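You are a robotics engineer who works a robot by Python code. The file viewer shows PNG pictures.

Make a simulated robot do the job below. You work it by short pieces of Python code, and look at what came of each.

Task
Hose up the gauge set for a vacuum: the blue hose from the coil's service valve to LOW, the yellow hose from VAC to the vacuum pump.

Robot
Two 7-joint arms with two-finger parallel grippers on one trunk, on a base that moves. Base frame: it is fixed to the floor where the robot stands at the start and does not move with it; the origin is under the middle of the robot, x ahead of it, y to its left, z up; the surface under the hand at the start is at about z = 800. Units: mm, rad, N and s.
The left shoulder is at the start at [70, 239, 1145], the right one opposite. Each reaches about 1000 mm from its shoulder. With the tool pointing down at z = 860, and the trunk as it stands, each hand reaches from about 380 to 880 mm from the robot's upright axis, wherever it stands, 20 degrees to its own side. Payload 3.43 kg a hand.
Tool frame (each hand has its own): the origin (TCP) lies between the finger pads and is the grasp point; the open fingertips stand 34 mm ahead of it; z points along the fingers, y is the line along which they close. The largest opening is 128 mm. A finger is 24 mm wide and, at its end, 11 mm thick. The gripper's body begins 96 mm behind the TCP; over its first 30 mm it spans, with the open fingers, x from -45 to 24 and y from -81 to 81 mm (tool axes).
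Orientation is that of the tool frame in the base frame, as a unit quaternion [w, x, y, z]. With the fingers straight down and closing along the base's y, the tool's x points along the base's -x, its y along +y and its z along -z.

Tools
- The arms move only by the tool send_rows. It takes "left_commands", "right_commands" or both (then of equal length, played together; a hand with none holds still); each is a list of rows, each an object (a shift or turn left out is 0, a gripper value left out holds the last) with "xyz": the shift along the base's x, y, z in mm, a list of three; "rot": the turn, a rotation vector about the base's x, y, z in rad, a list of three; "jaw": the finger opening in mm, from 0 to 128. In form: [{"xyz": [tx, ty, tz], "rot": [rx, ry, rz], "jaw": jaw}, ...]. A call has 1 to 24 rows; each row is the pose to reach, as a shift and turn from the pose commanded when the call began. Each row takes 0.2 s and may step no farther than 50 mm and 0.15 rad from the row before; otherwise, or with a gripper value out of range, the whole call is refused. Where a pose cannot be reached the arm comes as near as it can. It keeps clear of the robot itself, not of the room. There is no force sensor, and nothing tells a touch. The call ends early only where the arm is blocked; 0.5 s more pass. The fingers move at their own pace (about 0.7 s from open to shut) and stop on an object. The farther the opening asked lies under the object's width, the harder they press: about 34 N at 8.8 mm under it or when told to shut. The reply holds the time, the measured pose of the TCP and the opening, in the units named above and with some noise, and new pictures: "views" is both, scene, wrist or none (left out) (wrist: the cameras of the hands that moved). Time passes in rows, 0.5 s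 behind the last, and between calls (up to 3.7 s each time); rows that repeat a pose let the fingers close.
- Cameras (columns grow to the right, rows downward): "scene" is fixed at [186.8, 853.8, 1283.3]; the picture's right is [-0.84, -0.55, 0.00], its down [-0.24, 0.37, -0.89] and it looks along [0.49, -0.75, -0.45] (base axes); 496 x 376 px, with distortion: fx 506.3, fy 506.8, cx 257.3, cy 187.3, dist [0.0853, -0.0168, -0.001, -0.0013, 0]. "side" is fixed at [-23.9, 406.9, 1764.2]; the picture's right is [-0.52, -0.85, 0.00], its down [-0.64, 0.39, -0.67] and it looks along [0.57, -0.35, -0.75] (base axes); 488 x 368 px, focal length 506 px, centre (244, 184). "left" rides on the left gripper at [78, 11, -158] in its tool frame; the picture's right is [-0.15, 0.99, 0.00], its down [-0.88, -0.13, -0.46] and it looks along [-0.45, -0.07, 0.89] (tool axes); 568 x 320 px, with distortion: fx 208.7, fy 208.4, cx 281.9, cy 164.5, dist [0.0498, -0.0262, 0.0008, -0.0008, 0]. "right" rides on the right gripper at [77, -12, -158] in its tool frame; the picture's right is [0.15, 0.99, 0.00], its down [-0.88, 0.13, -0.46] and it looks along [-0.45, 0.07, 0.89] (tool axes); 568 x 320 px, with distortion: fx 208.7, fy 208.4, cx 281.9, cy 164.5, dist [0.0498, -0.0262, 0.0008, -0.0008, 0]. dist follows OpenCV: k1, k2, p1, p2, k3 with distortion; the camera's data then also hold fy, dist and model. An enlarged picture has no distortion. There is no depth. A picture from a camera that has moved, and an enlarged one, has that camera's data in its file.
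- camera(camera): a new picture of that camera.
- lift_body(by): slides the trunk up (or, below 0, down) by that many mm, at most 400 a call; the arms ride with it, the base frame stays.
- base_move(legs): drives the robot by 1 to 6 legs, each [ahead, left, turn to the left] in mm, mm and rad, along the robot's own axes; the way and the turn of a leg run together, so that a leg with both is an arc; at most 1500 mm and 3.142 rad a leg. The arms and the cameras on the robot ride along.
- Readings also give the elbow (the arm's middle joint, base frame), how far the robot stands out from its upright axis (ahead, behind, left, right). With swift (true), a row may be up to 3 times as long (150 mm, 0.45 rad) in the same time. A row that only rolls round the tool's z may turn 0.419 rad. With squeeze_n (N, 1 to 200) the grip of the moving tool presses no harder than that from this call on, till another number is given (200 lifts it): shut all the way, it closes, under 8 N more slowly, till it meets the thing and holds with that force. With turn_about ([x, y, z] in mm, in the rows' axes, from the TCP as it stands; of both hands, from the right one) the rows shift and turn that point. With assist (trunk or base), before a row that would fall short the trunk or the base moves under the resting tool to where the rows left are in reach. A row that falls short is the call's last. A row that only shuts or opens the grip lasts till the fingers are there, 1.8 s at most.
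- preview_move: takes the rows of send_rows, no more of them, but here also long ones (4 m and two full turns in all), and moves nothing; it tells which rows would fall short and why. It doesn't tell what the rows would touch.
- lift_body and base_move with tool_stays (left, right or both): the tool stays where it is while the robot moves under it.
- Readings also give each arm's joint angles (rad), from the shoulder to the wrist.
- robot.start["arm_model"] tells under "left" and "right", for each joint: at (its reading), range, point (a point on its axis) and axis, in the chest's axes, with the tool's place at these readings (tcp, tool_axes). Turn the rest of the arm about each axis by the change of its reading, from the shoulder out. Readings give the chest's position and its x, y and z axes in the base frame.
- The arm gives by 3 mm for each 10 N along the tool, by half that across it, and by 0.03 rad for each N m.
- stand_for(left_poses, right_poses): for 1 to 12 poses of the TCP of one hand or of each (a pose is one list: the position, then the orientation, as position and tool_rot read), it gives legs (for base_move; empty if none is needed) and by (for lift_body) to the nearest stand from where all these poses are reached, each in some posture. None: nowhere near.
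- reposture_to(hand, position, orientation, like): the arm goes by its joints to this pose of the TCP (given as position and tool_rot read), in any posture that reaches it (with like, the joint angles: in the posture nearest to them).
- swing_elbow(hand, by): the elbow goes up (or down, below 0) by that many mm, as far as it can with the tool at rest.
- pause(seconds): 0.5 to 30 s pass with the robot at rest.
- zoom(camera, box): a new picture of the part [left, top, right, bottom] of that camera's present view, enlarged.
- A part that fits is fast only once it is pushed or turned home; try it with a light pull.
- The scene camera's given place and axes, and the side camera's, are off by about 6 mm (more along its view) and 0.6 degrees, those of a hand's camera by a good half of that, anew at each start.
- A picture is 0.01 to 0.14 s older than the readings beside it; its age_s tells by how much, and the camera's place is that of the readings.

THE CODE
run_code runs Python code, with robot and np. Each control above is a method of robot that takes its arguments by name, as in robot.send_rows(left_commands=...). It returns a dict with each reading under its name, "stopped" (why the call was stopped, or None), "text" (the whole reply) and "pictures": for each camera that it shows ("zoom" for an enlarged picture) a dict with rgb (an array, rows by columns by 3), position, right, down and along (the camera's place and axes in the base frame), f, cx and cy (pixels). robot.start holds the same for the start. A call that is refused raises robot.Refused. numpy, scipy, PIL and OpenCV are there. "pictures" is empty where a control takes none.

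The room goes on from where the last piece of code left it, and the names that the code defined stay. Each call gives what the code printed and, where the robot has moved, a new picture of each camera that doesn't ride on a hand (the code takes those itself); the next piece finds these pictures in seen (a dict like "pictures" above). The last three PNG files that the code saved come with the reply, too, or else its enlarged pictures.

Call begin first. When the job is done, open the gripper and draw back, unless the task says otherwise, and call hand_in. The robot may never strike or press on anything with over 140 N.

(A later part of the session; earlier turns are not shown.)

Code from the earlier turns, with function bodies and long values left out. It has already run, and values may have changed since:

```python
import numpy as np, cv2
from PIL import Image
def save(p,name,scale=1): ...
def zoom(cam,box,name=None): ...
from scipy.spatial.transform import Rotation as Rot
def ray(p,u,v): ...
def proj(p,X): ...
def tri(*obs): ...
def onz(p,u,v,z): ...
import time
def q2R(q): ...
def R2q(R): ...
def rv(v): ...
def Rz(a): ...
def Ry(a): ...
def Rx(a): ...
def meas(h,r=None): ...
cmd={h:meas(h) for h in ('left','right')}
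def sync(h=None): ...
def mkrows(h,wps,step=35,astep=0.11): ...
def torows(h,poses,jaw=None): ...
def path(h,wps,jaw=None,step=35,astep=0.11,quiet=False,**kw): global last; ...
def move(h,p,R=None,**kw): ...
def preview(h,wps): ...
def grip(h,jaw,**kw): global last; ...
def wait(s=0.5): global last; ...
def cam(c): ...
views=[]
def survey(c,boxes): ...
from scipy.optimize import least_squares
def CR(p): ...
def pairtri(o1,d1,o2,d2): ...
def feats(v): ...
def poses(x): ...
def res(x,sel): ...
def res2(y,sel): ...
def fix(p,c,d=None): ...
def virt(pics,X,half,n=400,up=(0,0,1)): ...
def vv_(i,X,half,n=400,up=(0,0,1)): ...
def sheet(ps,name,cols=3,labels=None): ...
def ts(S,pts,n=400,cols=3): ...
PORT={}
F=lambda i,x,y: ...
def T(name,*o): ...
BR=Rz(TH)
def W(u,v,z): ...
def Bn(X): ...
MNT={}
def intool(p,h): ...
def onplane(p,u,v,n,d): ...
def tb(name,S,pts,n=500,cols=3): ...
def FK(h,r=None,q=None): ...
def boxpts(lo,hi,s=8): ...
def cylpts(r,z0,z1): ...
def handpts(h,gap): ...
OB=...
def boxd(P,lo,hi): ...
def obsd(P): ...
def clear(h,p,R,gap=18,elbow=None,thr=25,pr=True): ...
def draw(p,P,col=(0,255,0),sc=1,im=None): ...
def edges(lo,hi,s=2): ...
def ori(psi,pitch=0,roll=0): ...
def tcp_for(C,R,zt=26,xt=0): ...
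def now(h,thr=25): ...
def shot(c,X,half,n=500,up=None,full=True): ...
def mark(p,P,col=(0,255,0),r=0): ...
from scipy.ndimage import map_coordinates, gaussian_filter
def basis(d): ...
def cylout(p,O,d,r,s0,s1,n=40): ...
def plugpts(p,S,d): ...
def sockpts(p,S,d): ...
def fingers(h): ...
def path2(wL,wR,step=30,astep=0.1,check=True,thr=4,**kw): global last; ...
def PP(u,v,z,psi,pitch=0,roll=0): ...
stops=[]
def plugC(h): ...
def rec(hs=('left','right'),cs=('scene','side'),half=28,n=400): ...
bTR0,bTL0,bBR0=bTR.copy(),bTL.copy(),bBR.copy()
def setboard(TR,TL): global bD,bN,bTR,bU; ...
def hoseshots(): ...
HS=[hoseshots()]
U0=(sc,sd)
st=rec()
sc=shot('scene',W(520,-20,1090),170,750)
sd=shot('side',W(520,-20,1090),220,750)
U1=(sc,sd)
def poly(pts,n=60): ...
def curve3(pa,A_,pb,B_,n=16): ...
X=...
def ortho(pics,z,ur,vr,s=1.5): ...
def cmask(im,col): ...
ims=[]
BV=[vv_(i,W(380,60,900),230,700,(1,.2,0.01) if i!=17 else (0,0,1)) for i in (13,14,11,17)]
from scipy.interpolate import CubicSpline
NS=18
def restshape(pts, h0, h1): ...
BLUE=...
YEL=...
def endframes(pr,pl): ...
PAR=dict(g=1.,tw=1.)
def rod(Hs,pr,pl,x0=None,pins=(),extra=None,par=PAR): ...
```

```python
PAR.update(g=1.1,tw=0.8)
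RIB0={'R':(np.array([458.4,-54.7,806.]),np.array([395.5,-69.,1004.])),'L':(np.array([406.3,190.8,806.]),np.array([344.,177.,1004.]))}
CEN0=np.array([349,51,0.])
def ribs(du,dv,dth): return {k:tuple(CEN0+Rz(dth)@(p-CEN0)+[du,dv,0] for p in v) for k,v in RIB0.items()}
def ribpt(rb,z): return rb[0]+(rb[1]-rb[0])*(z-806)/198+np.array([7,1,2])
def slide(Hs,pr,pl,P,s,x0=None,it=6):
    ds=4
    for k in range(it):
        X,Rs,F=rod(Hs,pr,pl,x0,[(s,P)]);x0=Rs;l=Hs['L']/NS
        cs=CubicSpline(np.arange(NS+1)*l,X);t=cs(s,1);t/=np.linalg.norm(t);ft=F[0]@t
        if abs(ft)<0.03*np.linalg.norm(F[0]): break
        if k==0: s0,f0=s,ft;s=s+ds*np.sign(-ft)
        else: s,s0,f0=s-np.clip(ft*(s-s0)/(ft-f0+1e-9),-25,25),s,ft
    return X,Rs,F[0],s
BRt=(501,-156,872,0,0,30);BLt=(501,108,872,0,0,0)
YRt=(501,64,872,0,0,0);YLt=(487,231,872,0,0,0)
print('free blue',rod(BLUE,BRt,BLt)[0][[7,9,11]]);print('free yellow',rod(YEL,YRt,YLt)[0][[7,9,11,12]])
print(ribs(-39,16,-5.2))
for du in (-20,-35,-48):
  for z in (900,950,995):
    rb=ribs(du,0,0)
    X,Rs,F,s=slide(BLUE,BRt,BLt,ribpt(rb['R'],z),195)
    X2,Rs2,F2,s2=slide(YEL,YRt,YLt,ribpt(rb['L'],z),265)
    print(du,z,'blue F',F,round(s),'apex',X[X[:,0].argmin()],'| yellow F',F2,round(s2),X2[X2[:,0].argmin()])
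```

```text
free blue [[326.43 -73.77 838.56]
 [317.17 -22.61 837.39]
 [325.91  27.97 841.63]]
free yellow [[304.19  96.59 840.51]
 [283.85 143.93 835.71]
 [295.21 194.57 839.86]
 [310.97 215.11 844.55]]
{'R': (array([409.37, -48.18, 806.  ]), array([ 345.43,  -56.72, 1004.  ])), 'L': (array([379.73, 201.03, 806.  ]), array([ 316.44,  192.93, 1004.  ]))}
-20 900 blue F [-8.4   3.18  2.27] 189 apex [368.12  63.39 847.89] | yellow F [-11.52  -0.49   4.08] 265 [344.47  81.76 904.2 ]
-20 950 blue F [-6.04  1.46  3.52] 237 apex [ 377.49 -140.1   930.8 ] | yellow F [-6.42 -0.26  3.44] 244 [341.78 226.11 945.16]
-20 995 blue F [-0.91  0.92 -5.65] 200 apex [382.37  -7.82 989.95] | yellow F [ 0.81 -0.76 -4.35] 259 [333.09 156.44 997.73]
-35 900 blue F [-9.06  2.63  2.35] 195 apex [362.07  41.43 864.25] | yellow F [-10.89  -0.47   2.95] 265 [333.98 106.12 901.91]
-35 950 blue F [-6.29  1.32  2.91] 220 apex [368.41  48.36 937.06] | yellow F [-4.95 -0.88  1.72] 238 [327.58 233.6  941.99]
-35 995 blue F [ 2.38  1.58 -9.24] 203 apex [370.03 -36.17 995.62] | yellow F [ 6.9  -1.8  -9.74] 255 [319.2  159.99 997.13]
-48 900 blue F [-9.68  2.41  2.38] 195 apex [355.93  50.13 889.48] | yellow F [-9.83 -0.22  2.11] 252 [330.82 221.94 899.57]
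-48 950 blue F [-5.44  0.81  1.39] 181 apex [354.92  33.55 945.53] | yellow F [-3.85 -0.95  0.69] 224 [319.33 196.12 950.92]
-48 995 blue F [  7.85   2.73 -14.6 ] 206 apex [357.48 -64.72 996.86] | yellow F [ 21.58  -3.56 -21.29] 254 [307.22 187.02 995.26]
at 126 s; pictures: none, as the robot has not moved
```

```python
rbN=ribs(-39,16,-5.2)
o,dr=ray(sc_old:=stops[3]['pics']['left','scene']['F'],440,134.5)
o,dr=Bn(o),Bn(dr);t=(-55-o[1])/dr[1];print('contact seen',o+t*dr)
zc=(o+t*dr)[2]
X,Rs,F,s=slide(BLUE,(490,-210,915,-15,0,27.5),(525,190,1000,60,0,3.8),ribpt(rbN['R'],zc),185);print('threshold',F,s,ribpt(rbN['R'],zc))
print('free then',rod(BLUE,(490,-210,915,-15,0,27.5),(525,190,1000,60,0,3.8))[0][6:10])
for du in (0,-15,-30,-45):
  for z in (965,980,995):
    rb=ribs(du,0,0)
    X,Rs,F,s=slide(BLUE,BRt,BLt,ribpt(rb['R'],z),200,it=8)
    X2,Rs2,F2,s2=slide(YEL,YRt,YLt,ribpt(rb['L'],z),258,it=8)
    print(du,z,'blue F',F,round(s),'apex',X[X[:,0].argmin()],'| yellow F',F2,round(s2),X2[X2[:,0].argmin()])
```

```text
contact seen [362.23 -55.   968.18]
threshold [ 8.97 -0.53 -2.82] 196.96029613330396 [364.   -54.18 970.18]
free then [[369.32 -88.24 923.  ]
 [369.45 -62.79 928.54]
 [374.98 -38.31 935.5 ]
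 [381.56 -14.14 942.67]]
0 965 blue F [-5.42  1.25  3.44] 190 apex [390.78  58.57 935.76] | yellow F [-5.68 -0.21  3.85] 244 [353.75 247.66 946.44]
0 980 blue F [-4.53  0.    0.43] 182 apex [382.97  53.71 959.13] | yellow F [-4.3  -0.53  2.08] 272 [354.87 220.11 972.37]
0 995 blue F [-3.12  0.59 -2.84] 196 apex [393.82  39.38 964.66] | yellow F [-2.15 -0.1  -1.28] 268 [349.91 122.54 993.  ]
-15 965 blue F [-5.13 -0.27  1.02] 166 apex [368.14  64.51 950.19] | yellow F [-4.8  -0.69  2.25] 237 [341.03 231.21 956.63]
-15 980 blue F [-3.85  0.1  -0.61] 187 apex [378.15  49.99 955.83] | yellow F [-2.4   0.28 -0.82] 280 [334.62 112.9  979.49]
-15 995 blue F [-1.64  0.83 -4.77] 199 apex [386.25  -6.86 990.67] | yellow F [-0.3  -0.6  -3.24] 260 [337.74 155.29 997.92]
-30 965 blue F [-0.31 -5.05 -5.66] 180 apex [354.39  45.26 959.35] | yellow F [-3.52 -1.17  0.72] 214 [330.53 204.1  964.44]
-30 980 blue F [-2.51  0.21 -2.28] 193 apex [371.93  23.64 967.37] | yellow F [-0.89 -0.34 -2.04] 266 [325.95 151.1  983.37]
-30 995 blue F [ 0.99  1.4  -7.75] 202 apex [374.61 -35.36 996.1 ] | yellow F [ 4.21 -1.41 -7.46] 256 [323.86 159.38 997.41]
-45 965 blue F [-3.09 -0.1  -1.1 ] 187 apex [357.68   6.75 965.74] | yellow F [-0.82 -0.17 -1.75] 271 [313.79 147.61 968.95]
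-45 980 blue F [-0.18  0.78 -4.62] 199 apex [362.91  -6.25 976.17] | yellow F [ 3.36 -1.19 -5.37] 258 [313.35 158.41 982.3 ]
-45 995 blue F [  6.28   2.34 -13.12] 205 apex [360.32 -64.08 997.15] | yellow F [ 16.7   -3.31 -17.56] 254 [309.92 187.5  995.42]
at 126 s; pictures: none, as the robot has not moved
```

```python
def boxshots(h):
    p,R=meas(h);Xb=p+R@np.array([-40,0,-150]);return [shot('side',Xb,110,500),shot('right' if h=='left' else 'left',Xb,110,500,up=(0,0,1))]
path2([PP(620,108,1120,0,0,0)],[PP(620,-156,1120,0,0,0)],step=15,astep=0.07);wait(1)
st=rec()
pL,RL=meas('left');Xb=pL+RL@np.array([-40,0,-150])
K1=shot('side',Xb,110,600)
p3,R3=meas('right',stops[3]['read']);K2=virt([stops[3]['pics']['left','scene']['F']],p3+R3@np.array([-40,0,-150]),110,600)
p2,R2=meas('left',stops[2]['read']);K3=virt([stops[2]['pics']['left','side']['F']],p2+R2@np.array([-40,0,-150]),110,600)
p4,R4=meas('right',stops[2]['read']);K4=virt([stops[2]['pics']['left','side']['F']],p4+R4@np.array([-40,0,-150]),110,600)
E=np.vstack([edges([-75,-22,-175],[-45,22,-125],3),edges([-45,-69,-150],[24,69,-96],3)])
sheet([mark(K1,E@RL.T+pL),mark(K2,E@R3.T+p3),mark(K3,E@R2.T+p2),mark(K4,E@R4.T+p4)],'a.png',2)
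```

```text
left min clearance (39.1, 'cam', 'wall')
right min clearance (39.7, 'cam', 'wall')
left [ 619.05  107.19 1148.8 ] err [-0.74 -1.01  0.8 ] [-10.39   2.84  -3.19] gap 16.3 [ 2.03  0.77 -1.83  1.83 -1.24  1.54  1.24]
right [ 617.96 -155.03 1148.8 ] err [-2.21  0.49  0.8 ] [-9.94 -1.14  3.  ] gap 16.5 [ 1.97  0.23 -1.81  1.44 -1.18  1.49  0.92]
at 129 s; pictures: scene, side, a.png
```

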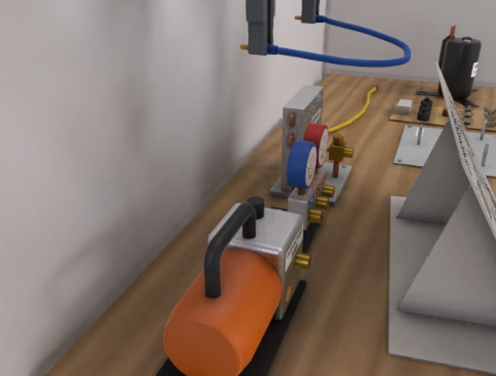

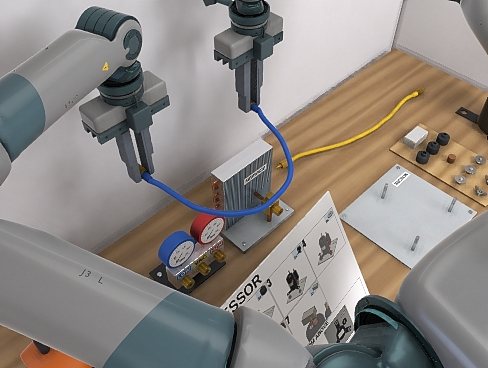

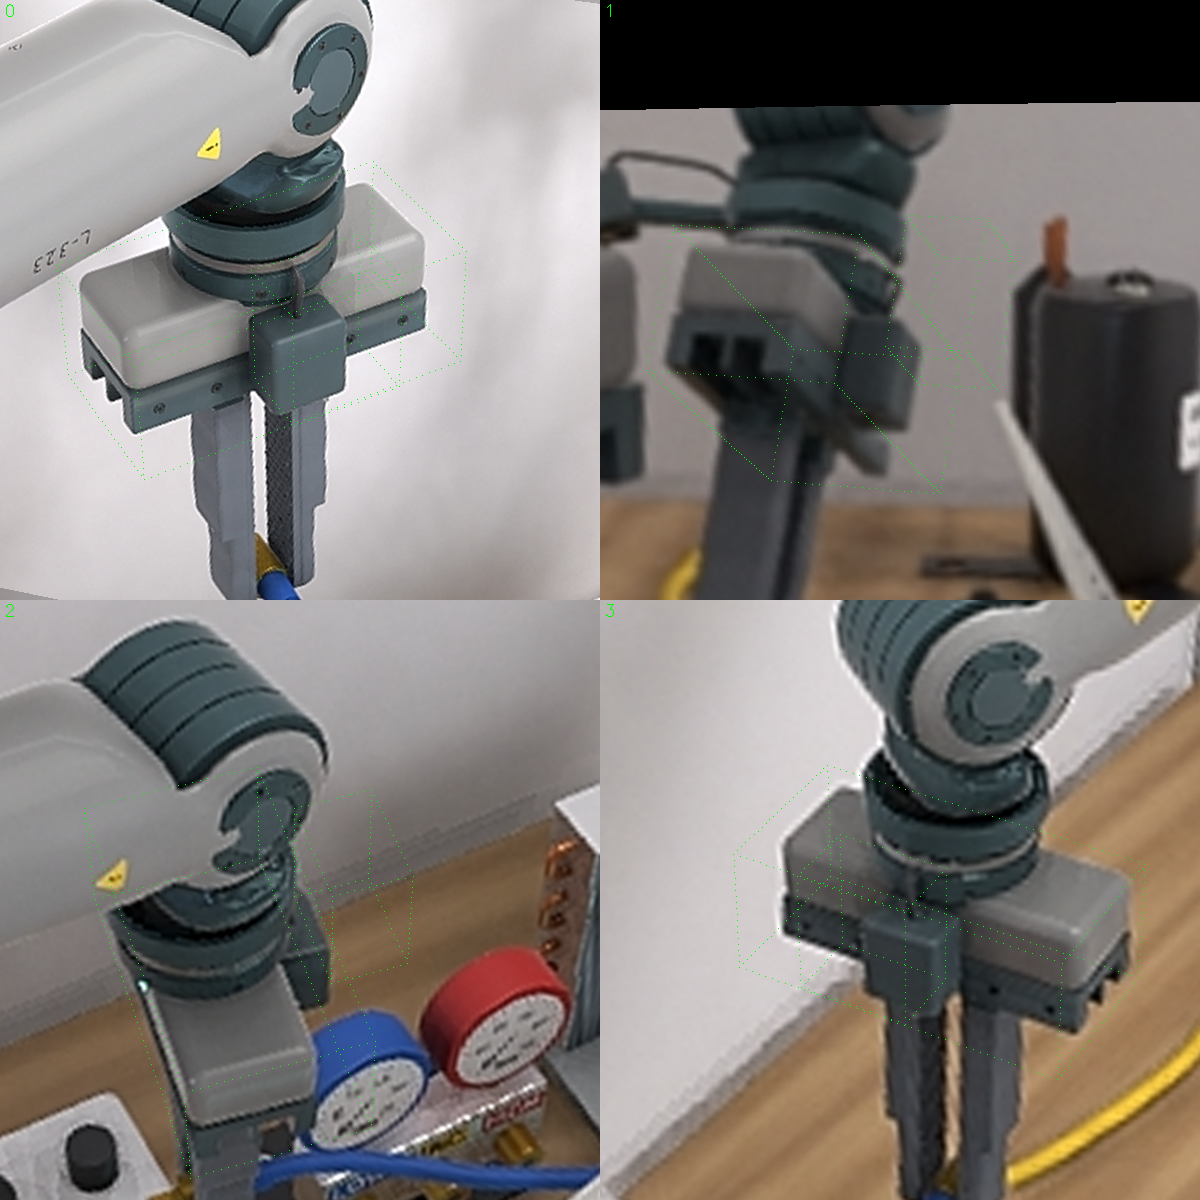

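```python
def handpts(h,gap):
    s=1 if h=='left' else -1;g=gap/2;parts={}
    f=np.vstack([boxpts([-12,g,-5],[12,g+11,34],5),boxpts([-12,g,-96],[12,g+17,-5])]);parts['fing']=np.vstack([f,f*[1,-1,1]])
    w=max(69,g+17);parts['body']=np.vstack([boxpts([-24,-w,-115],[24,w,-96]),boxpts([-25,-70,-145],[25,70,-115]),boxpts([-46,-20,-150],[-25,20,-105])])
    parts['wrist']=np.vstack([cylpts(43,-200,-145),cylpts(52,-290,-200)])
    t,R=MNT[h];parts['cam']=np.vstack([boxpts([-23,-23,-32],[23,23,2])@R.T+t,boxpts([40,-15+6*s,-200],[70,15+6*s,-165])])
    return parts
def gradimg(p,sig=1.5):
    key=('g',sig)
    if key not in p:
        lab=cv2.cvtColor(p['rgb'],cv2.COLOR_RGB2LAB).astype(float)*[1,1,2]
        p[key]=(np.stack([gaussian_filter(lab[...,k],sig,order=(0,1)) for k in range(3)],-1),np.stack([gaussian_filter(lab[...,k],sig,order=(1,0)) for k in range(3)],-1))
    return p[key]
def escore(p,curves,sig):
    gx,gy=gradimg(p,sig);tot=0
    for C in curves:
        uv=proj(p,C);t=np.gradient(uv,axis=0);t/=np.linalg.norm(t,axis=1,keepdims=True)+1e-9
        g=np.stack([map_coordinates(gx[...,k],[uv[:,1],uv[:,0]],order=1)*-t[:,1]+map_coordinates(gy[...,k],[uv[:,1],uv[:,0]],order=1)*t[:,0] for k in range(3)],1)
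        tot+=np.sqrt(np.linalg.norm(g,axis=1)+1e-6).sum()
    return tot
def tooly(h,st):
    """tool pose as implied by the (calibrated) hand camera's picture pose"""
    F_=st['pics'][h,h]['F'];q=intool(F_,h);Rc=CR(F_);Rt_=CR(q);R=Rc@Rt_.T;return F_['position']-R@q['position'],R
for i,st in enumerate(stops):
    for h in ('left','right'):
        p,R=meas(h,st['read']);p2,R2=tooly(h,st);print(i,h,Bn(p-st['cmd'][h][0]),Bn(p2-st['cmd'][h][0]),Bn(Rot.from_matrix(R@st['cmd'][h][1].T).as_rotvec()*1000))
ims=[]
for h in ('left','right'):
    st=stops[7];v=st['pics'][h,h];q=intool(v['raw'],h);S=np.array([15,0,28.5]);d=np.array([1.,0,0])
    w=virt([q],S+[-2,0,0],22,600,(1,0,0));ims.append(mark(w,np.vstack([plugpts(w,S,d),edges([-12,8.25,20],[12,19.25,34],1),edges([-12,-19.25,20],[12,-8.25,34],1)])))
for h in ('left','right'):
    p,R=meas(h,st['read']);v=st['pics'][h,'scene'];w=virt([v['raw']],p+R@(S+[-2,0,0]),26,600)
    ims.append(mark(w,np.vstack([plugpts(w,p+R@S,R@d),edges([-12,8.25,20],[12,19.25,34],1)@R.T+p])))
sheet(ims,'a.png',2)
```

```text
0 left [-0.4  0.9  0.7] [-1.83 -0.11  1.23] [-3.15 -2.46 -7.56]
0 right [-0.37  0.61  0.9 ] [-1.4  -1.75 -0.57] [0.96 8.43 6.21]
1 left [-0.22  0.04  0.7 ] [-2.36 -1.98  1.96] [-0.35 -2.81 -7.56]
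1 right [-1.82  0.22  2.4 ] [-2.23  0.36  1.69] [-0.28  9.99  6.21]
2 left [-0.49  0.33  0.  ] [-1.9  -0.69  0.35] [-3.34 -2.21 -7.8 ]
2 right [-0.36  0.02  1.2 ] [-0.14 -0.27  0.71] [ 3.62 11.09  0.55]
3 left [-0.56 -1.57  1.2 ] [-3.12 -0.98  0.65] [-7.1   1.28 -4.99]
3 right [-1.    0.86 -0.15] [-0.63  0.12  0.57] [-0.25  5.68 -1.6 ]
4 left [-1.32 -0.26  0.9 ] [-1.99 -0.25  0.93] [-6.77  2.49 -5.58]
4 right [-0.68 -1.    0.9 ] [-0.08 -1.09  1.7 ] [-6.27  9.84  6.3 ]
5 left [-0.61 -1.1   0.5 ] [-2.2  -1.27  0.38] [-5.51  4.65 -5.17]
5 right [-2.4  -0.59 -0.1 ] [-1.25 -1.06 -0.2 ] [-9.94  1.14  1.02]
6 left [-0.26 -0.29  0.15] [-2.54 -0.37  0.88] [-5.28  0.87 -9.93]
6 right [-0.34  0.01  0.56] [-0.18  0.44  1.43] [ 0.1  -0.72  1.14]
7 left [-0.9  -1.03  0.7 ] [-1.52 -0.83  1.37] [-9.48  5.11 -3.19]
7 right [-1.97  0.85  0.7 ] [-2.06 -1.08  1.1 ] [-7.95  0.91  3.  ]
at 129 s; pictures: a.png
```

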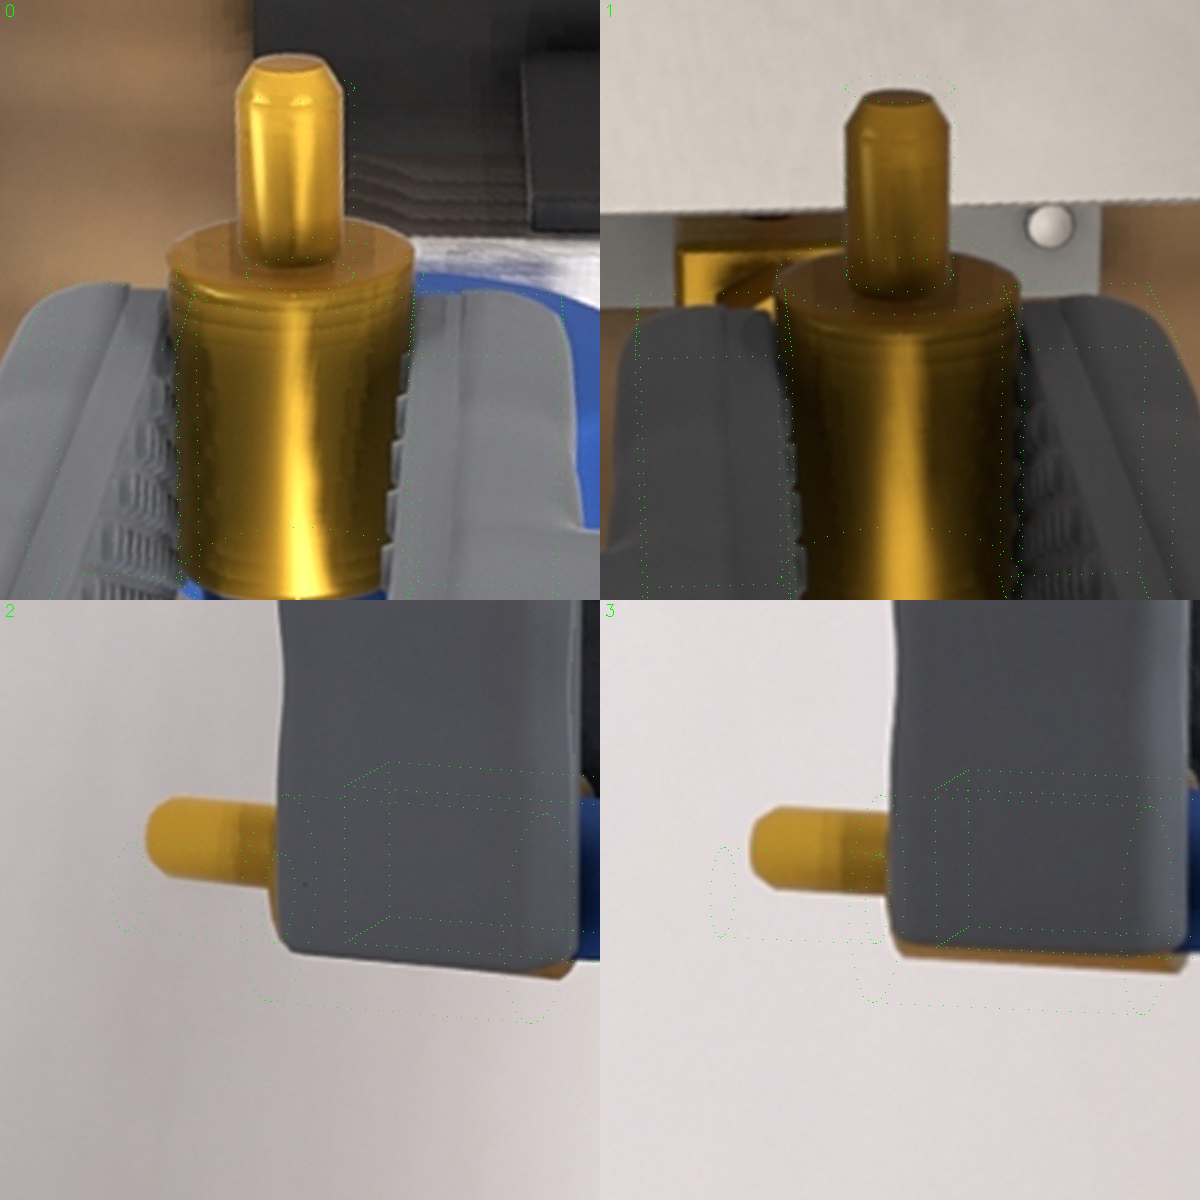

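```python
def endframes(pr,pl):
    out=[]
    for k,(u,v,z,psi,pit,rol) in enumerate((pr,pl)):
        R=Rz(psi)@Rx(rol)@Ry(pit);out.append((np.array([u,v,z])-28.5*R[:,0],R@Rz(180) if k==0 else R))
    return out
from scipy.spatial import cKDTree
def boardcloud(du,dv,dth):
    pts=[];g=np.linspace(0,1,60)
    TRb,TLb,BRb=Bn(bTR0),Bn(bTL0),Bn(bBR0)
    pts.append((TRb+np.linspace(0,1,120)[:,None,None]*(TLb-TRb)+np.linspace(0,1,90)[None,:,None]*(BRb-TRb)).reshape(-1,3))
    for k,(f,t) in RIB0.items():
        c=t+(BRb-TRb)*(t[2]-806)/(TRb[2]-BRb[2])
        a_,b_=np.meshgrid(g,g);m=a_+b_<=1.0001;pts.append(c+a_[m][:,None]*(f-c)+b_[m][:,None]*(t-c))
    P=np.vstack(pts);return (P-CEN0)@Rz(dth).T+CEN0+[du,dv,0]
BT=cKDTree(boardcloud(-39,15.7,-5.2))
def hoseclear(Hs,X):
    Y=CubicSpline(np.arange(NS+1),X)(np.linspace(0,NS,150));d,i=BT.query(Y);k=d.argmin()
    o=min((round(float(boxd(Y[6:-6],*b).min()-5.5)),n) for n,b in OB.items())
    return round(d[k]-7,1),Y[k].round(0),o
def simpath(Hs,seq,rollR=-2.5,rollL=3.8,n=2):
    x0=None;prev=None
    for pr,pl in seq:
        pr=np.array(pr,float)+[0,0,0,0,0,rollR];pl=np.array(pl,float)+[0,0,0,0,0,rollL]
        for t in ([1] if prev is None else np.arange(1,n+1)/n):
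            a_=pr if prev is None else prev[0]+(pr-prev[0])*t;b_=pl if prev is None else prev[1]+(pl-prev[1])*t
            X,x0,_=rod(Hs,a_,b_,x0)
            cs=CubicSpline(np.arange(NS+1)*Hs['L']/NS,X);kap=np.linalg.norm(cs(np.linspace(0,Hs['L'],60),2),axis=1).max()
            print(a_.round(0),b_.round(0),'board',*hoseclear(Hs,X),'Rmin',round(1/kap),'chord',round(np.linalg.norm(X[-1]-X[0])),'minu',X[X[:,0].argmin()].round(0))
        prev=(pr,pl)
    return X,x0
simpath(BLUE,[((620,-156,1120,0,0,0),(620,108,1120,0,0,0)),
 ((600,-190,1120,-20,0,0),(600,230,1120,70,0,0)),
 ((510,-190,1050,-30,0,0),(530,250,1080,75,0,0)),
 ((490,-170,940,-10,0,10),(520,245,1040,70,0,0)),
 ((482,-156,872,0,0,20),(520,230,1020,70,0,0)),
 ((501,-156,872,0,0,20),(520,230,1020,70,0,0))]);
```

```text
[ 620. -156. 1120.    0.    0.   -2.] [ 620.  108. 1120.    0.    0.    4.] board 55.3 [ 432.  -34. 1095.] (117, 'gauges') Rmin 70 chord 264 minu [ 431.  -23. 1095.]
[ 610. -173. 1120.  -10.    0.   -2.] [ 610.  169. 1120.   35.    0.    4.] board 61.6 [ 440.  -54. 1098.] (117, 'gauges') Rmin 71 chord 321 minu [ 439.  -15. 1098.]
[ 600. -190. 1120.  -20.    0.   -2.] [ 600.  230. 1120.   70.    0.    4.] board 85.4 [ 465.  -59. 1103.] (112, 'gauges') Rmin 53 chord 384 minu [ 465.  -46. 1102.]
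[ 555. -190. 1085.  -25.    0.   -2.] [ 565.  240. 1100.   72.    0.    4.] board 43.9 [ 430.  -55. 1074.] (97, 'gauges') Rmin 52 chord 392 minu [ 429.  -36. 1073.]
[ 510. -190. 1050.  -30.    0.   -2.] [ 530.  250. 1080.   75.    0.    4.] board 19.1 [ 395.  -48. 1044.] (89, 'gauges') Rmin 51 chord 401 minu [ 396.  -26. 1045.]
[ 500. -180.  995.  -20.    0.    2.] [ 525.  248. 1060.   72.    0.    4.] board 29.7 [ 385.  -54. 1001.] (75, 'gauges') Rmin 53 chord 398 minu [ 384.  -49. 1002.]
[ 490. -170.  940.  -10.    0.    8.] [ 520.  245. 1040.   70.    0.    4.] board 9.5 [377. -55. 960.] (64, 'gauges') Rmin 55 chord 399 minu [376. -47. 962.]
[ 486. -163.  906.   -5.    0.   12.] [ 520.  238. 1030.   70.    0.    4.] board -2.8 [372. -55. 935.] (55, 'gauges') Rmin 54 chord 395 minu [372. -47. 938.]
[ 482. -156.  872.    0.    0.   18.] [ 520.  230. 1020.   70.    0.    4.] board -5.3 [369. -53. 912.] (47, 'gauges') Rmin 53 chord 393 minu [369. -48. 914.]
[ 492. -156.  872.    0.    0.   18.] [ 520.  230. 1020.   70.    0.    4.] board -5.4 [374. -52. 913.] (47, 'gauges') Rmin 54 chord 391 minu [374. -50. 914.]
[ 501. -156.  872.    0.    0.   18.] [ 520.  230. 1020.   70.    0.    4.] board -2.5 [380. -54. 912.] (46, 'gauges') Rmin 54 chord 390 minu [380. -52. 913.]
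at 129 s; pictures: none, as the robot has not moved
```

```python
for L in [(530,260,1040,80,0,0),(540,255,1060,75,0,0),(545,260,1070,75,-15,0),(560,255,1050,70,0,0),(560,260,1060,70,-15,0)]:
    simpath(BLUE,[((483,-156,872,0,0,20),L)])
print()
simpath(BLUE,[((620,-156,1120,0,0,0),(620,108,1120,0,0,0)),
 ((600,-190,1120,-20,0,0),(600,240,1120,70,0,0)),
 ((520,-190,1050,-30,0,0),(560,260,1090,75,0,0)),
 ((490,-175,940,-12,0,10),(550,262,1070,75,-10,0)),
 ((483,-156,872,0,0,20),(550,258,1060,72,-12,0))]);
for rol in (0,10,15,20):
    p,R=PP(480,-156,872,0,0,rol);clear('right',p,R,18)
```

```text
[ 483. -156.  872.    0.    0.   18.] [ 530.  260. 1040.   80.    0.    4.] board 23.4 [405. -60. 914.] (44, 'gauges') Rmin 34 chord 429 minu [405. -79. 905.]
[ 483. -156.  872.    0.    0.   18.] [ 540.  255. 1060.   75.    0.    4.] board 32.7 [413. -65. 918.] (49, 'gauges') Rmin 31 chord 434 minu [412. -78. 911.]
[ 483. -156.  872.    0.    0.   18.] [ 545.  260. 1070.   75.  -15.    4.] board 39.3 [421. -66. 914.] (40, 'gauges') Rmin 28 chord 441 minu [418. -98. 899.]
[ 483. -156.  872.    0.    0.   18.] [ 560.  255. 1050.   70.    0.    4.] board 35.4 [417. -65. 915.] (34, 'gauges') Rmin 30 chord 434 minu [414. -99. 898.]
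[ 483. -156.  872.    0.    0.   18.] [ 560.  260. 1060.   70.  -15.    4.] board 39.9 [422. -68. 911.] (29, 'gauges') Rmin 27 chord 441 minu [419. -97. 898.]

[ 620. -156. 1120.    0.    0.   -2.] [ 620.  108. 1120.    0.    0.    4.] board 55.3 [ 432.  -34. 1095.] (117, 'gauges') Rmin 70 chord 264 minu [ 431.  -23. 1095.]
[ 610. -173. 1120.  -10.    0.   -2.] [ 610.  174. 1120.   35.    0.    4.] board 63.9 [ 443.  -54. 1099.] (117, 'gauges') Rmin 73 chord 326 minu [ 442.  -38. 1098.]
[ 600. -190. 1120.  -20.    0.   -2.] [ 600.  240. 1120.   70.    0.    4.] board 92.3 [ 472.  -56. 1104.] (112, 'gauges') Rmin 56 chord 394 minu [ 471.  -41. 1103.]
[ 560. -190. 1085.  -25.    0.   -2.] [ 580.  250. 1105.   72.    0.    4.] board 60.5 [ 446.  -53. 1077.] (99, 'gauges') Rmin 54 chord 403 minu [ 446.  -54. 1077.]
[ 520. -190. 1050.  -30.    0.   -2.] [ 560.  260. 1090.   75.    0.    4.] board 40.0 [ 422.  -48. 1050.] (87, 'gauges') Rmin 53 chord 414 minu [ 422.  -43. 1050.]
[ 505. -182.  995.  -21.    0.    2.] [ 555.  261. 1080.   75.   -5.    4.] board 54.5 [ 415.  -49. 1008.] (69, 'gauges') Rmin 56 chord 420 minu [ 416.  -38. 1010.]
[ 490. -175.  940.  -12.    0.    8.] [ 550.  262. 1070.   75.  -10.    4.] board 46.9 [414. -60. 966.] (52, 'gauges') Rmin 42 chord 430 minu [414. -84. 959.]
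[ 486. -166.  906.   -6.    0.   12.] [ 550.  260. 1065.   74.  -11.    4.] board 39.4 [414. -62. 940.] (45, 'gauges') Rmin 36 chord 433 minu [413. -80. 933.]
[ 483. -156.  872.    0.    0.   18.] [ 550.  258. 1060.   72.  -12.    4.] board 34.5 [417. -64. 913.] (37, 'gauges') Rmin 30 chord 437 minu [414. -99. 897.]
right [(23.5, 'fing', 'svcport')]
right [(23.5, 'fing', 'svcport')]
right [(23.5, 'fing', 'svcport')]
right [(23.5, 'fing', 'svcport')]
at 129 s; pictures: none, as the robot has not moved
```

```python
simpath(BLUE,[((520,-190,1050,-30,0,0),(555,255,1090,75,0,0)),((490,-175,940,-12,0,5),(535,250,1050,75,0,0)),((481,-156,872,0,0,10),(532,247,1035,75,0,0))]);
path2([PP(600,240,1120,70),PP(555,255,1090,75),PP(535,250,1050,75)],[PP(600,-190,1120,-20),PP(520,-190,1050,-30),PP(490,-175,940,-12,0,5)],step=20,astep=0.08);wait(0.5)
now('left');now('right')
sc=shot('scene',W(450,-60,930),170,750);sd=shot('side',W(450,-20,950),250,750);sheet([sc,sd],'b.png',2)
```

```text
[ 520. -190. 1050.  -30.    0.   -2.] [ 555.  255. 1090.   75.    0.    4.] board 34.7 [ 416.  -48. 1049.] (88, 'gauges') Rmin 52 chord 409 minu [ 416.  -46. 1049.]
[ 505. -182.  995.  -21.    0.    0.] [ 545.  252. 1070.   75.    0.    4.] board 44.0 [ 402.  -46. 1008.] (71, 'gauges') Rmin 52 chord 409 minu [ 402.  -44. 1008.]
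[ 490. -175.  940.  -12.    0.    2.] [ 535.  250. 1050.   75.    0.    4.] board 26.0 [393. -57. 965.] (57, 'gauges') Rmin 53 chord 412 minu [393. -43. 969.]
[ 486. -166.  906.   -6.    0.    5.] [ 534.  248. 1042.   75.    0.    4.] board 17.0 [391. -57. 940.] (51, 'gauges') Rmin 49 chord 413 minu [391. -65. 937.]
[ 481. -156.  872.    0.    0.    8.] [ 532.  247. 1035.   75.    0.    4.] board 10.2 [391. -57. 916.] (45, 'gauges') Rmin 41 chord 416 minu [391. -61. 914.]
left min clearance (41.2, 'cam', 'wall')
right min clearance (41.1, 'cam', 'wall')
left [ 533.29  248.79 1079.1 ] err [-1.4  -1.57  1.1 ] [-5.75 -5.56 -5.39] gap 16.3 [ 2.12  1.17 -2.03  2.2  -1.38  1.48  2.5 ]
right [ 488.76 -177.46  968.  ] err [-0.69 -0.23  0.11] [-3.28  5.27 -1.9 ] gap 16.5 [ 1.81  0.44 -2.    2.01 -1.5   1.1   1.49]
left bench [ 533.36  248.67 1079.  ] elbow [ 375.95  551.6  1337.6 ] upper (176, 'board')
left [(68.2, 'fing', 'handle')]
right bench [ 489.01 -177.72  967.8 ] elbow [ 360.28 -484.9  1329.6 ] upper (301, 'board')
right [(42.0, 'fing', 'valve')]
at 137 s; pictures: scene, side, b.png
```

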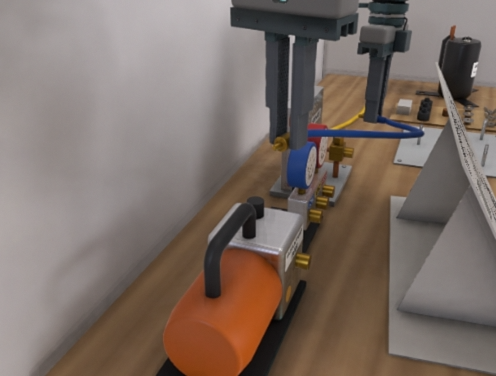

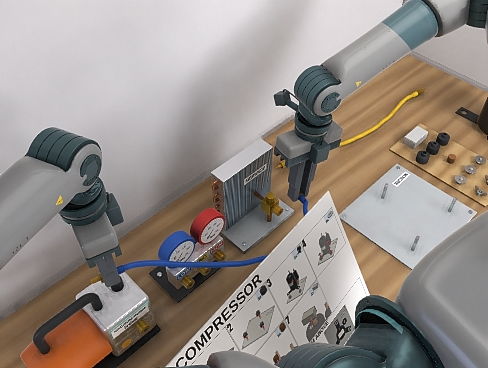

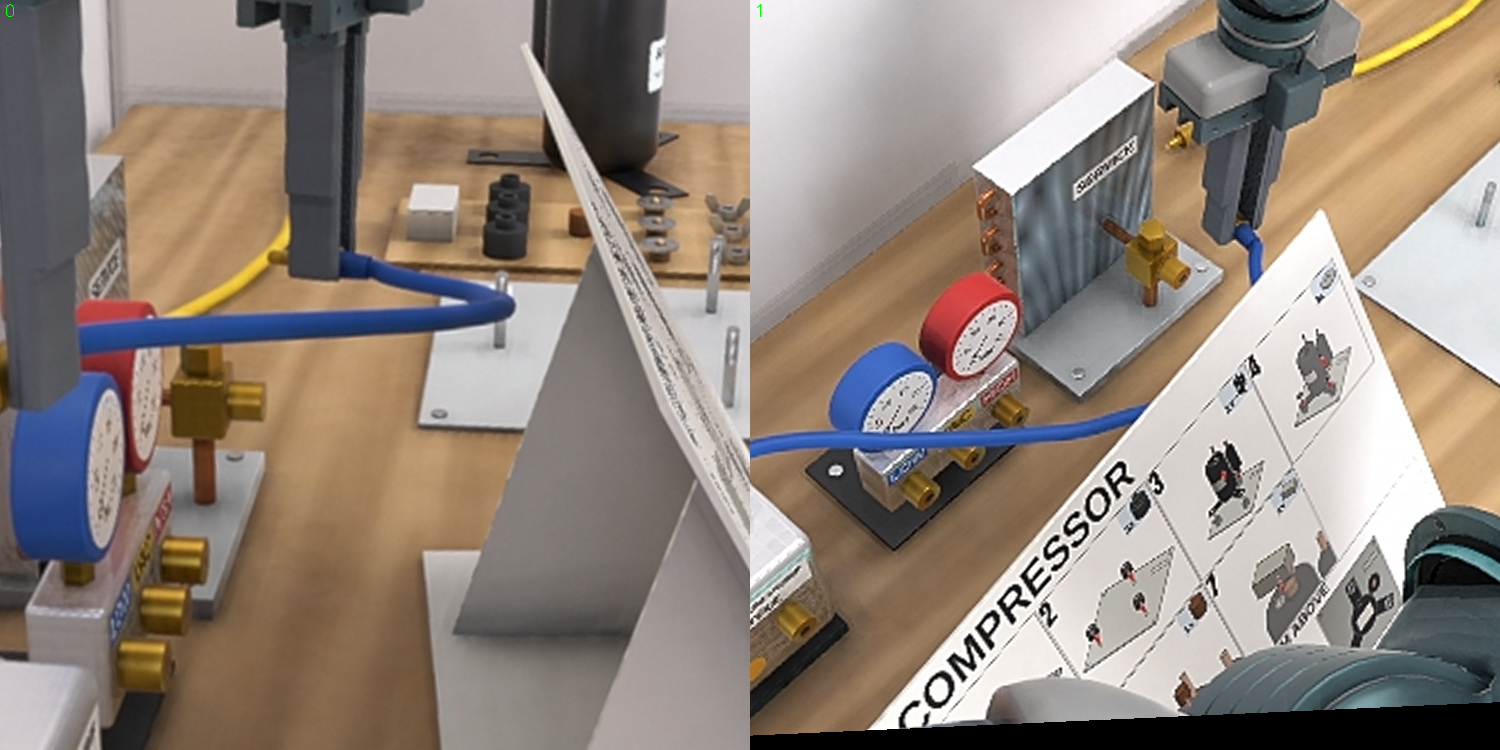

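```python
path2([PP(533,248,1042,75),PP(532,247,1035,75)],[PP(484,-162,900,-4,0,8),PP(482.5,-155.6,871.5,0,0,10)],step=12,astep=0.06);wait(1)
UX=W(1,0,0)
def alignview(c,port,half=24,n=720):
    """picture centred on the port mouth, with the port axis (+u) pointing left"""
    P=PORT[port];o=fix(cam(c),c)['position'];a=(P-o)/np.linalg.norm(P-o);up=np.cross(a,UX)
    return shot(c,P-UX*4,half,n,up=up)
a=alignview('right','SVC');c=alignview('scene','SVC')
sheet([mark(a,sockpts(a,PORT['SVC'],UX)),mark(c,sockpts(c,PORT['SVC'],UX))],'a.png',2)
sc=shot('scene',W(450,-60,930),170,750);save(sc,'b.png')
```

```text
left min clearance (53.1, 'fing', 'handle')
right min clearance (19.7, 'fing', 'svcport')
left [ 529.99  246.06 1062.8 ] err [-1.75 -1.37 -0.2 ] [-7.14 -4.12 -5.39] gap 16.3 [ 2.12  1.17 -2.07  2.22 -1.41  1.45  2.52]
right [ 480.11 -161.18  900.  ] err [-2.16 -1.24  0.93] [-5.9   5.75 -1.68] gap 16.5 [ 1.67  0.43 -2.03  1.98 -1.6   0.99  1.29]
at 140 s; pictures: scene, side, a.png, b.png
```

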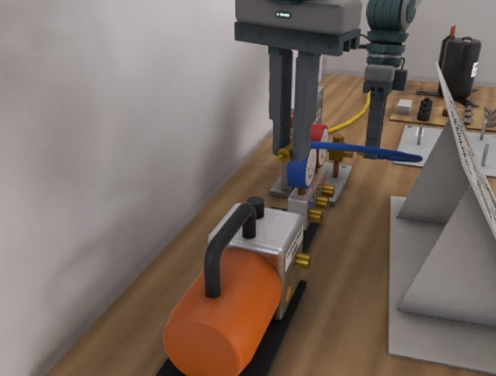

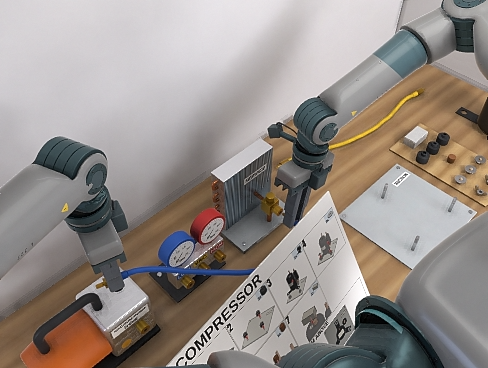

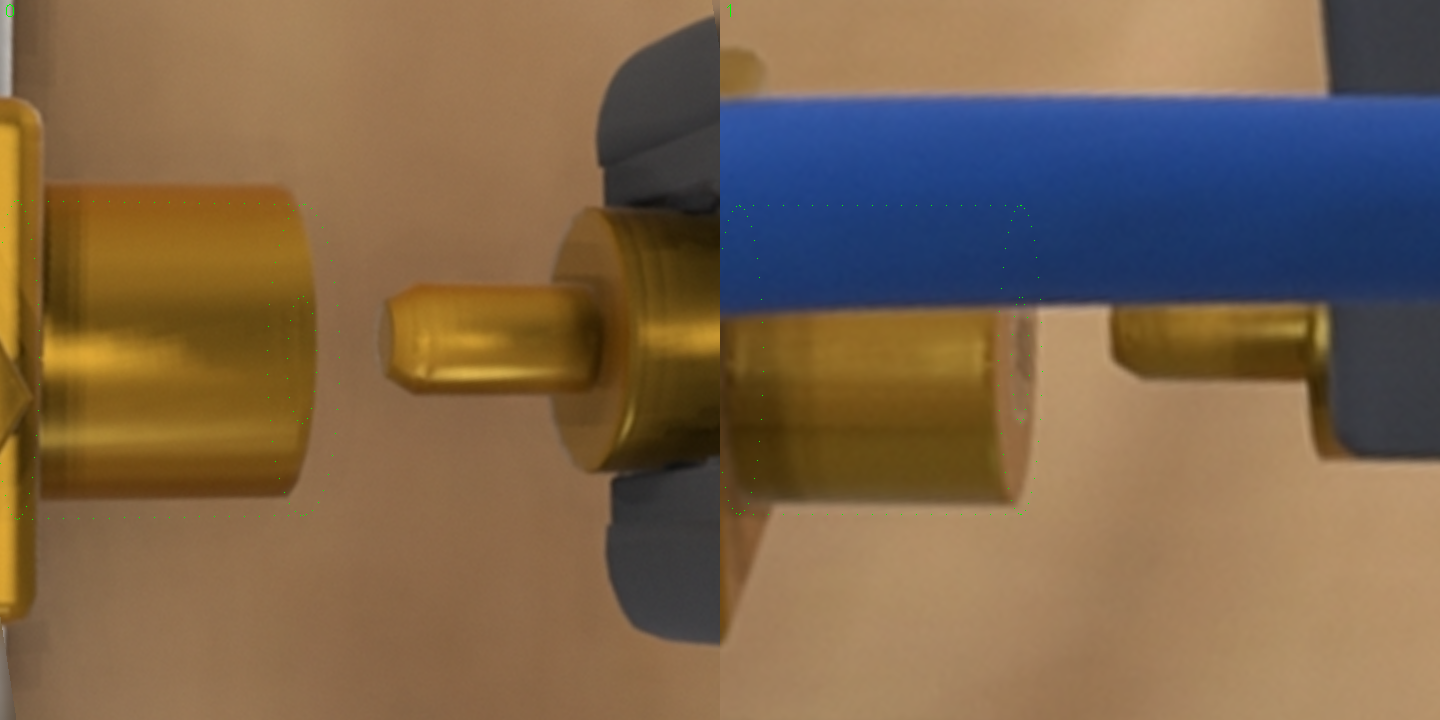

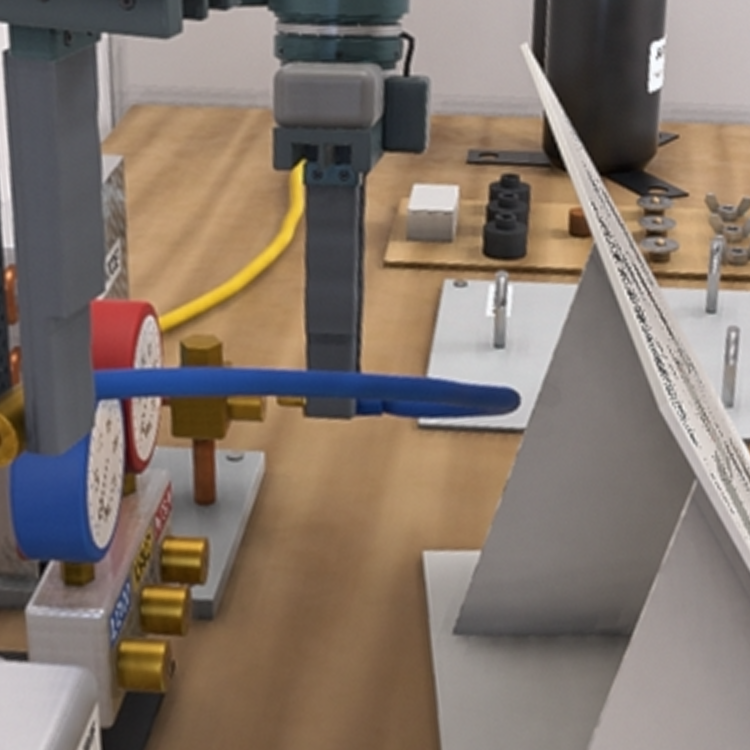

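```python
def corr(obs,port):
    """obs: list of (picture, socket_y - pin_y in px). returns world shift for the plug"""
    A_=[];b_=[]
    for p,dy in obs:
        dist=(PORT[port]-p['position'])@p['along'];dn=Bn(p['down']);A_.append(dn[1:]);b_.append(dy*dist/p['f'])
    s=np.linalg.lstsq(np.array(A_),np.array(b_),rcond=None)[0];print('shift v,z',s);return W(0,*s)
def nudge(h,d,rot=None,**kw):
    return move(h,cmd[h][0]+d,cmd[h][1] if rot is None else rot@cmd[h][1],**kw)
nudge('left',W(0,-4,12),step=6)
nudge('right',corr([(a,2),(c,23)],'SVC')+W(2.5,0,0));wait(0.7)
a=alignview('right','SVC');c=alignview('scene','SVC')
sheet([a,c],'a.png',2)
```

```text
left at [ 463.1  355.6 1076.3] err [-0.35 -1.17  1.3 ] [-0.01 -0.   -0.01] gap 16.3 q [ 2.13  1.16 -2.05  2.21 -1.38  1.46  2.52]
shift v,z [ 0.3  -1.54]
right at [507.3 -48.2 899.8] err [-1.33 -1.59  2.27] [-0.01  0.01 -0.  ] gap 16.5 q [ 1.67  0.43 -2.03  1.97 -1.59  0.99  1.28]
at 142 s; pictures: scene, side, a.png
```

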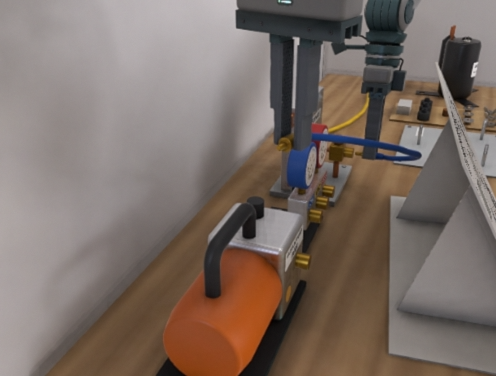

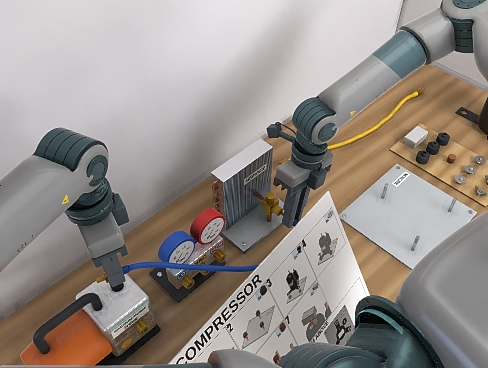

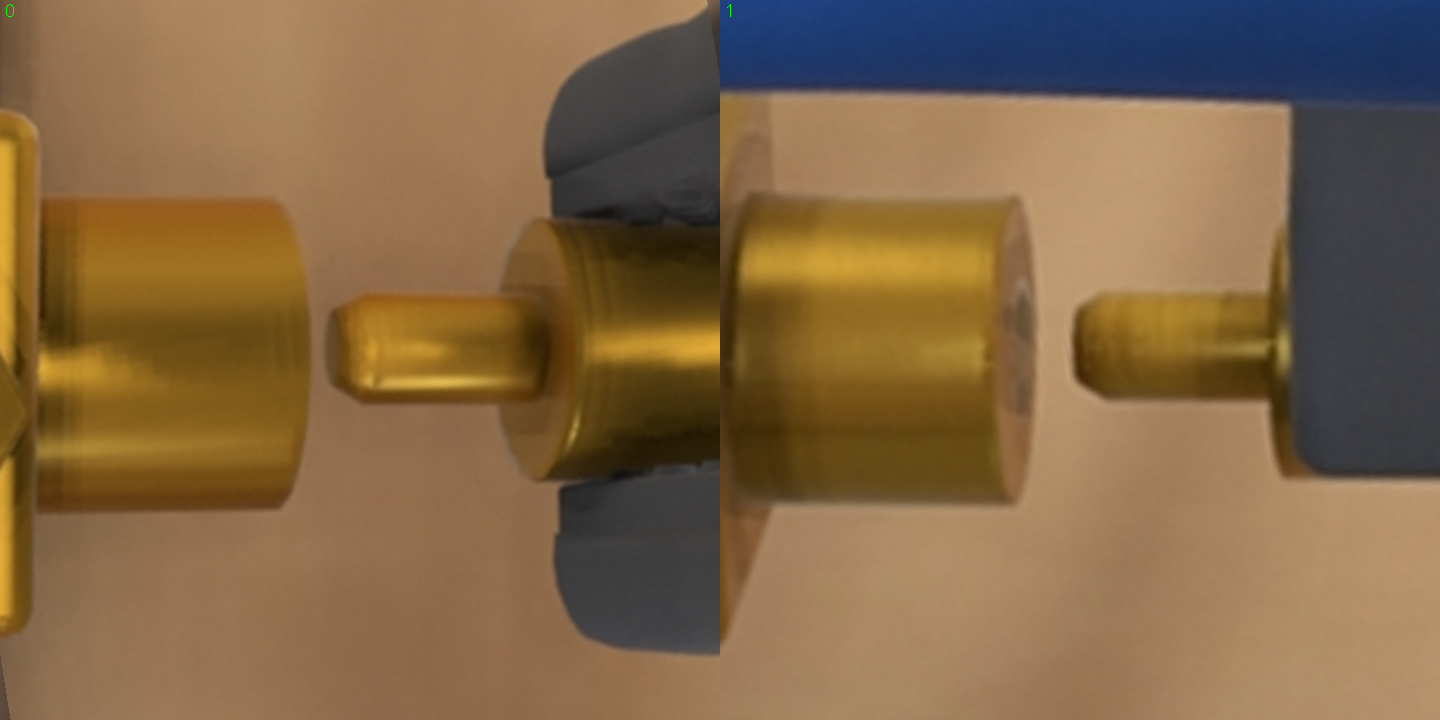

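```python
nudge('right',corr([(a,5),(c,3.5)],'SVC'))
pre=cmd['right'][0].copy()
move('right',pre+UX*11,step=1.5);wait(0.5)
a=alignview('right','SVC');c=alignview('scene','SVC')
sheet([a,c],'a.png',2)
```

```text
shift v,z [ 0.34 -0.11]
right at [506.9 -48.4 899.8] err [-1.65 -2.13  2.37] [-0.01  0.01 -0.  ] gap 16.5 q [ 1.67  0.43 -2.03  1.97 -1.6   0.99  1.28]
right at [516.5 -44.3 898.6] err [-2.77 -0.51  1.17] [-0.01  0.01 -0.  ] gap 16.5 q [ 1.67  0.42 -2.02  1.93 -1.57  0.99  1.25]
at 145 s; pictures: scene, side, a.png
```

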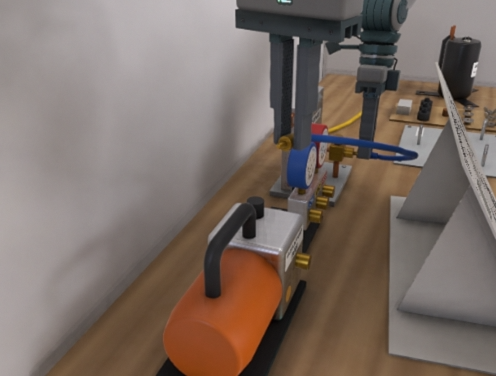

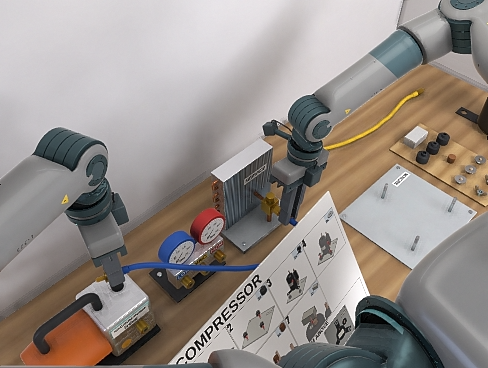

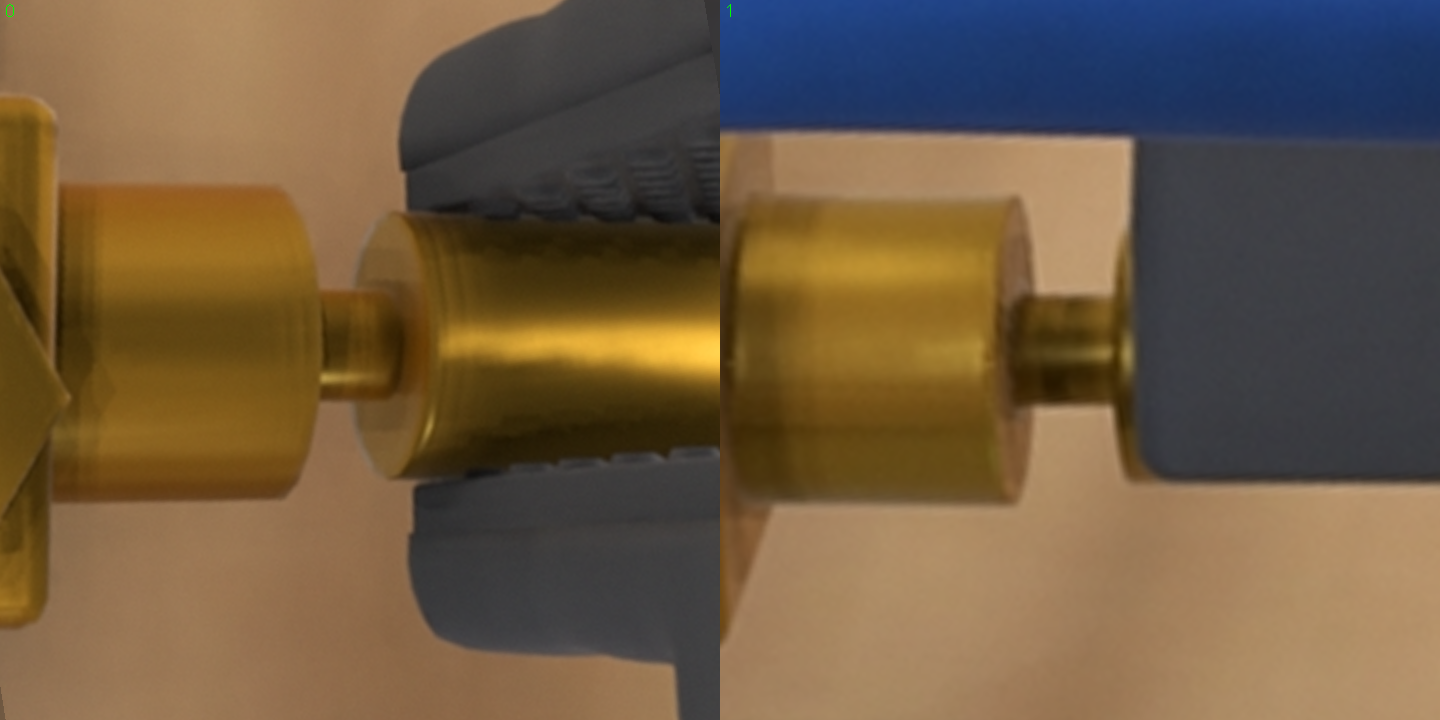

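```python
move('right',pre+UX*21,step=1.2);wait(0.5)
a=alignview('right','SVC');c=alignview('scene','SVC')
sheet([a,c],'a.png',2)
```

```text
right at [525.5 -42.5 898.3] err [-3.51 -0.97  0.87] [-0.01  0.01 -0.  ] gap 16.5 q [ 1.66  0.41 -2.02  1.9  -1.55  1.    1.22]
at 148 s; pictures: scene, side, a.png
```

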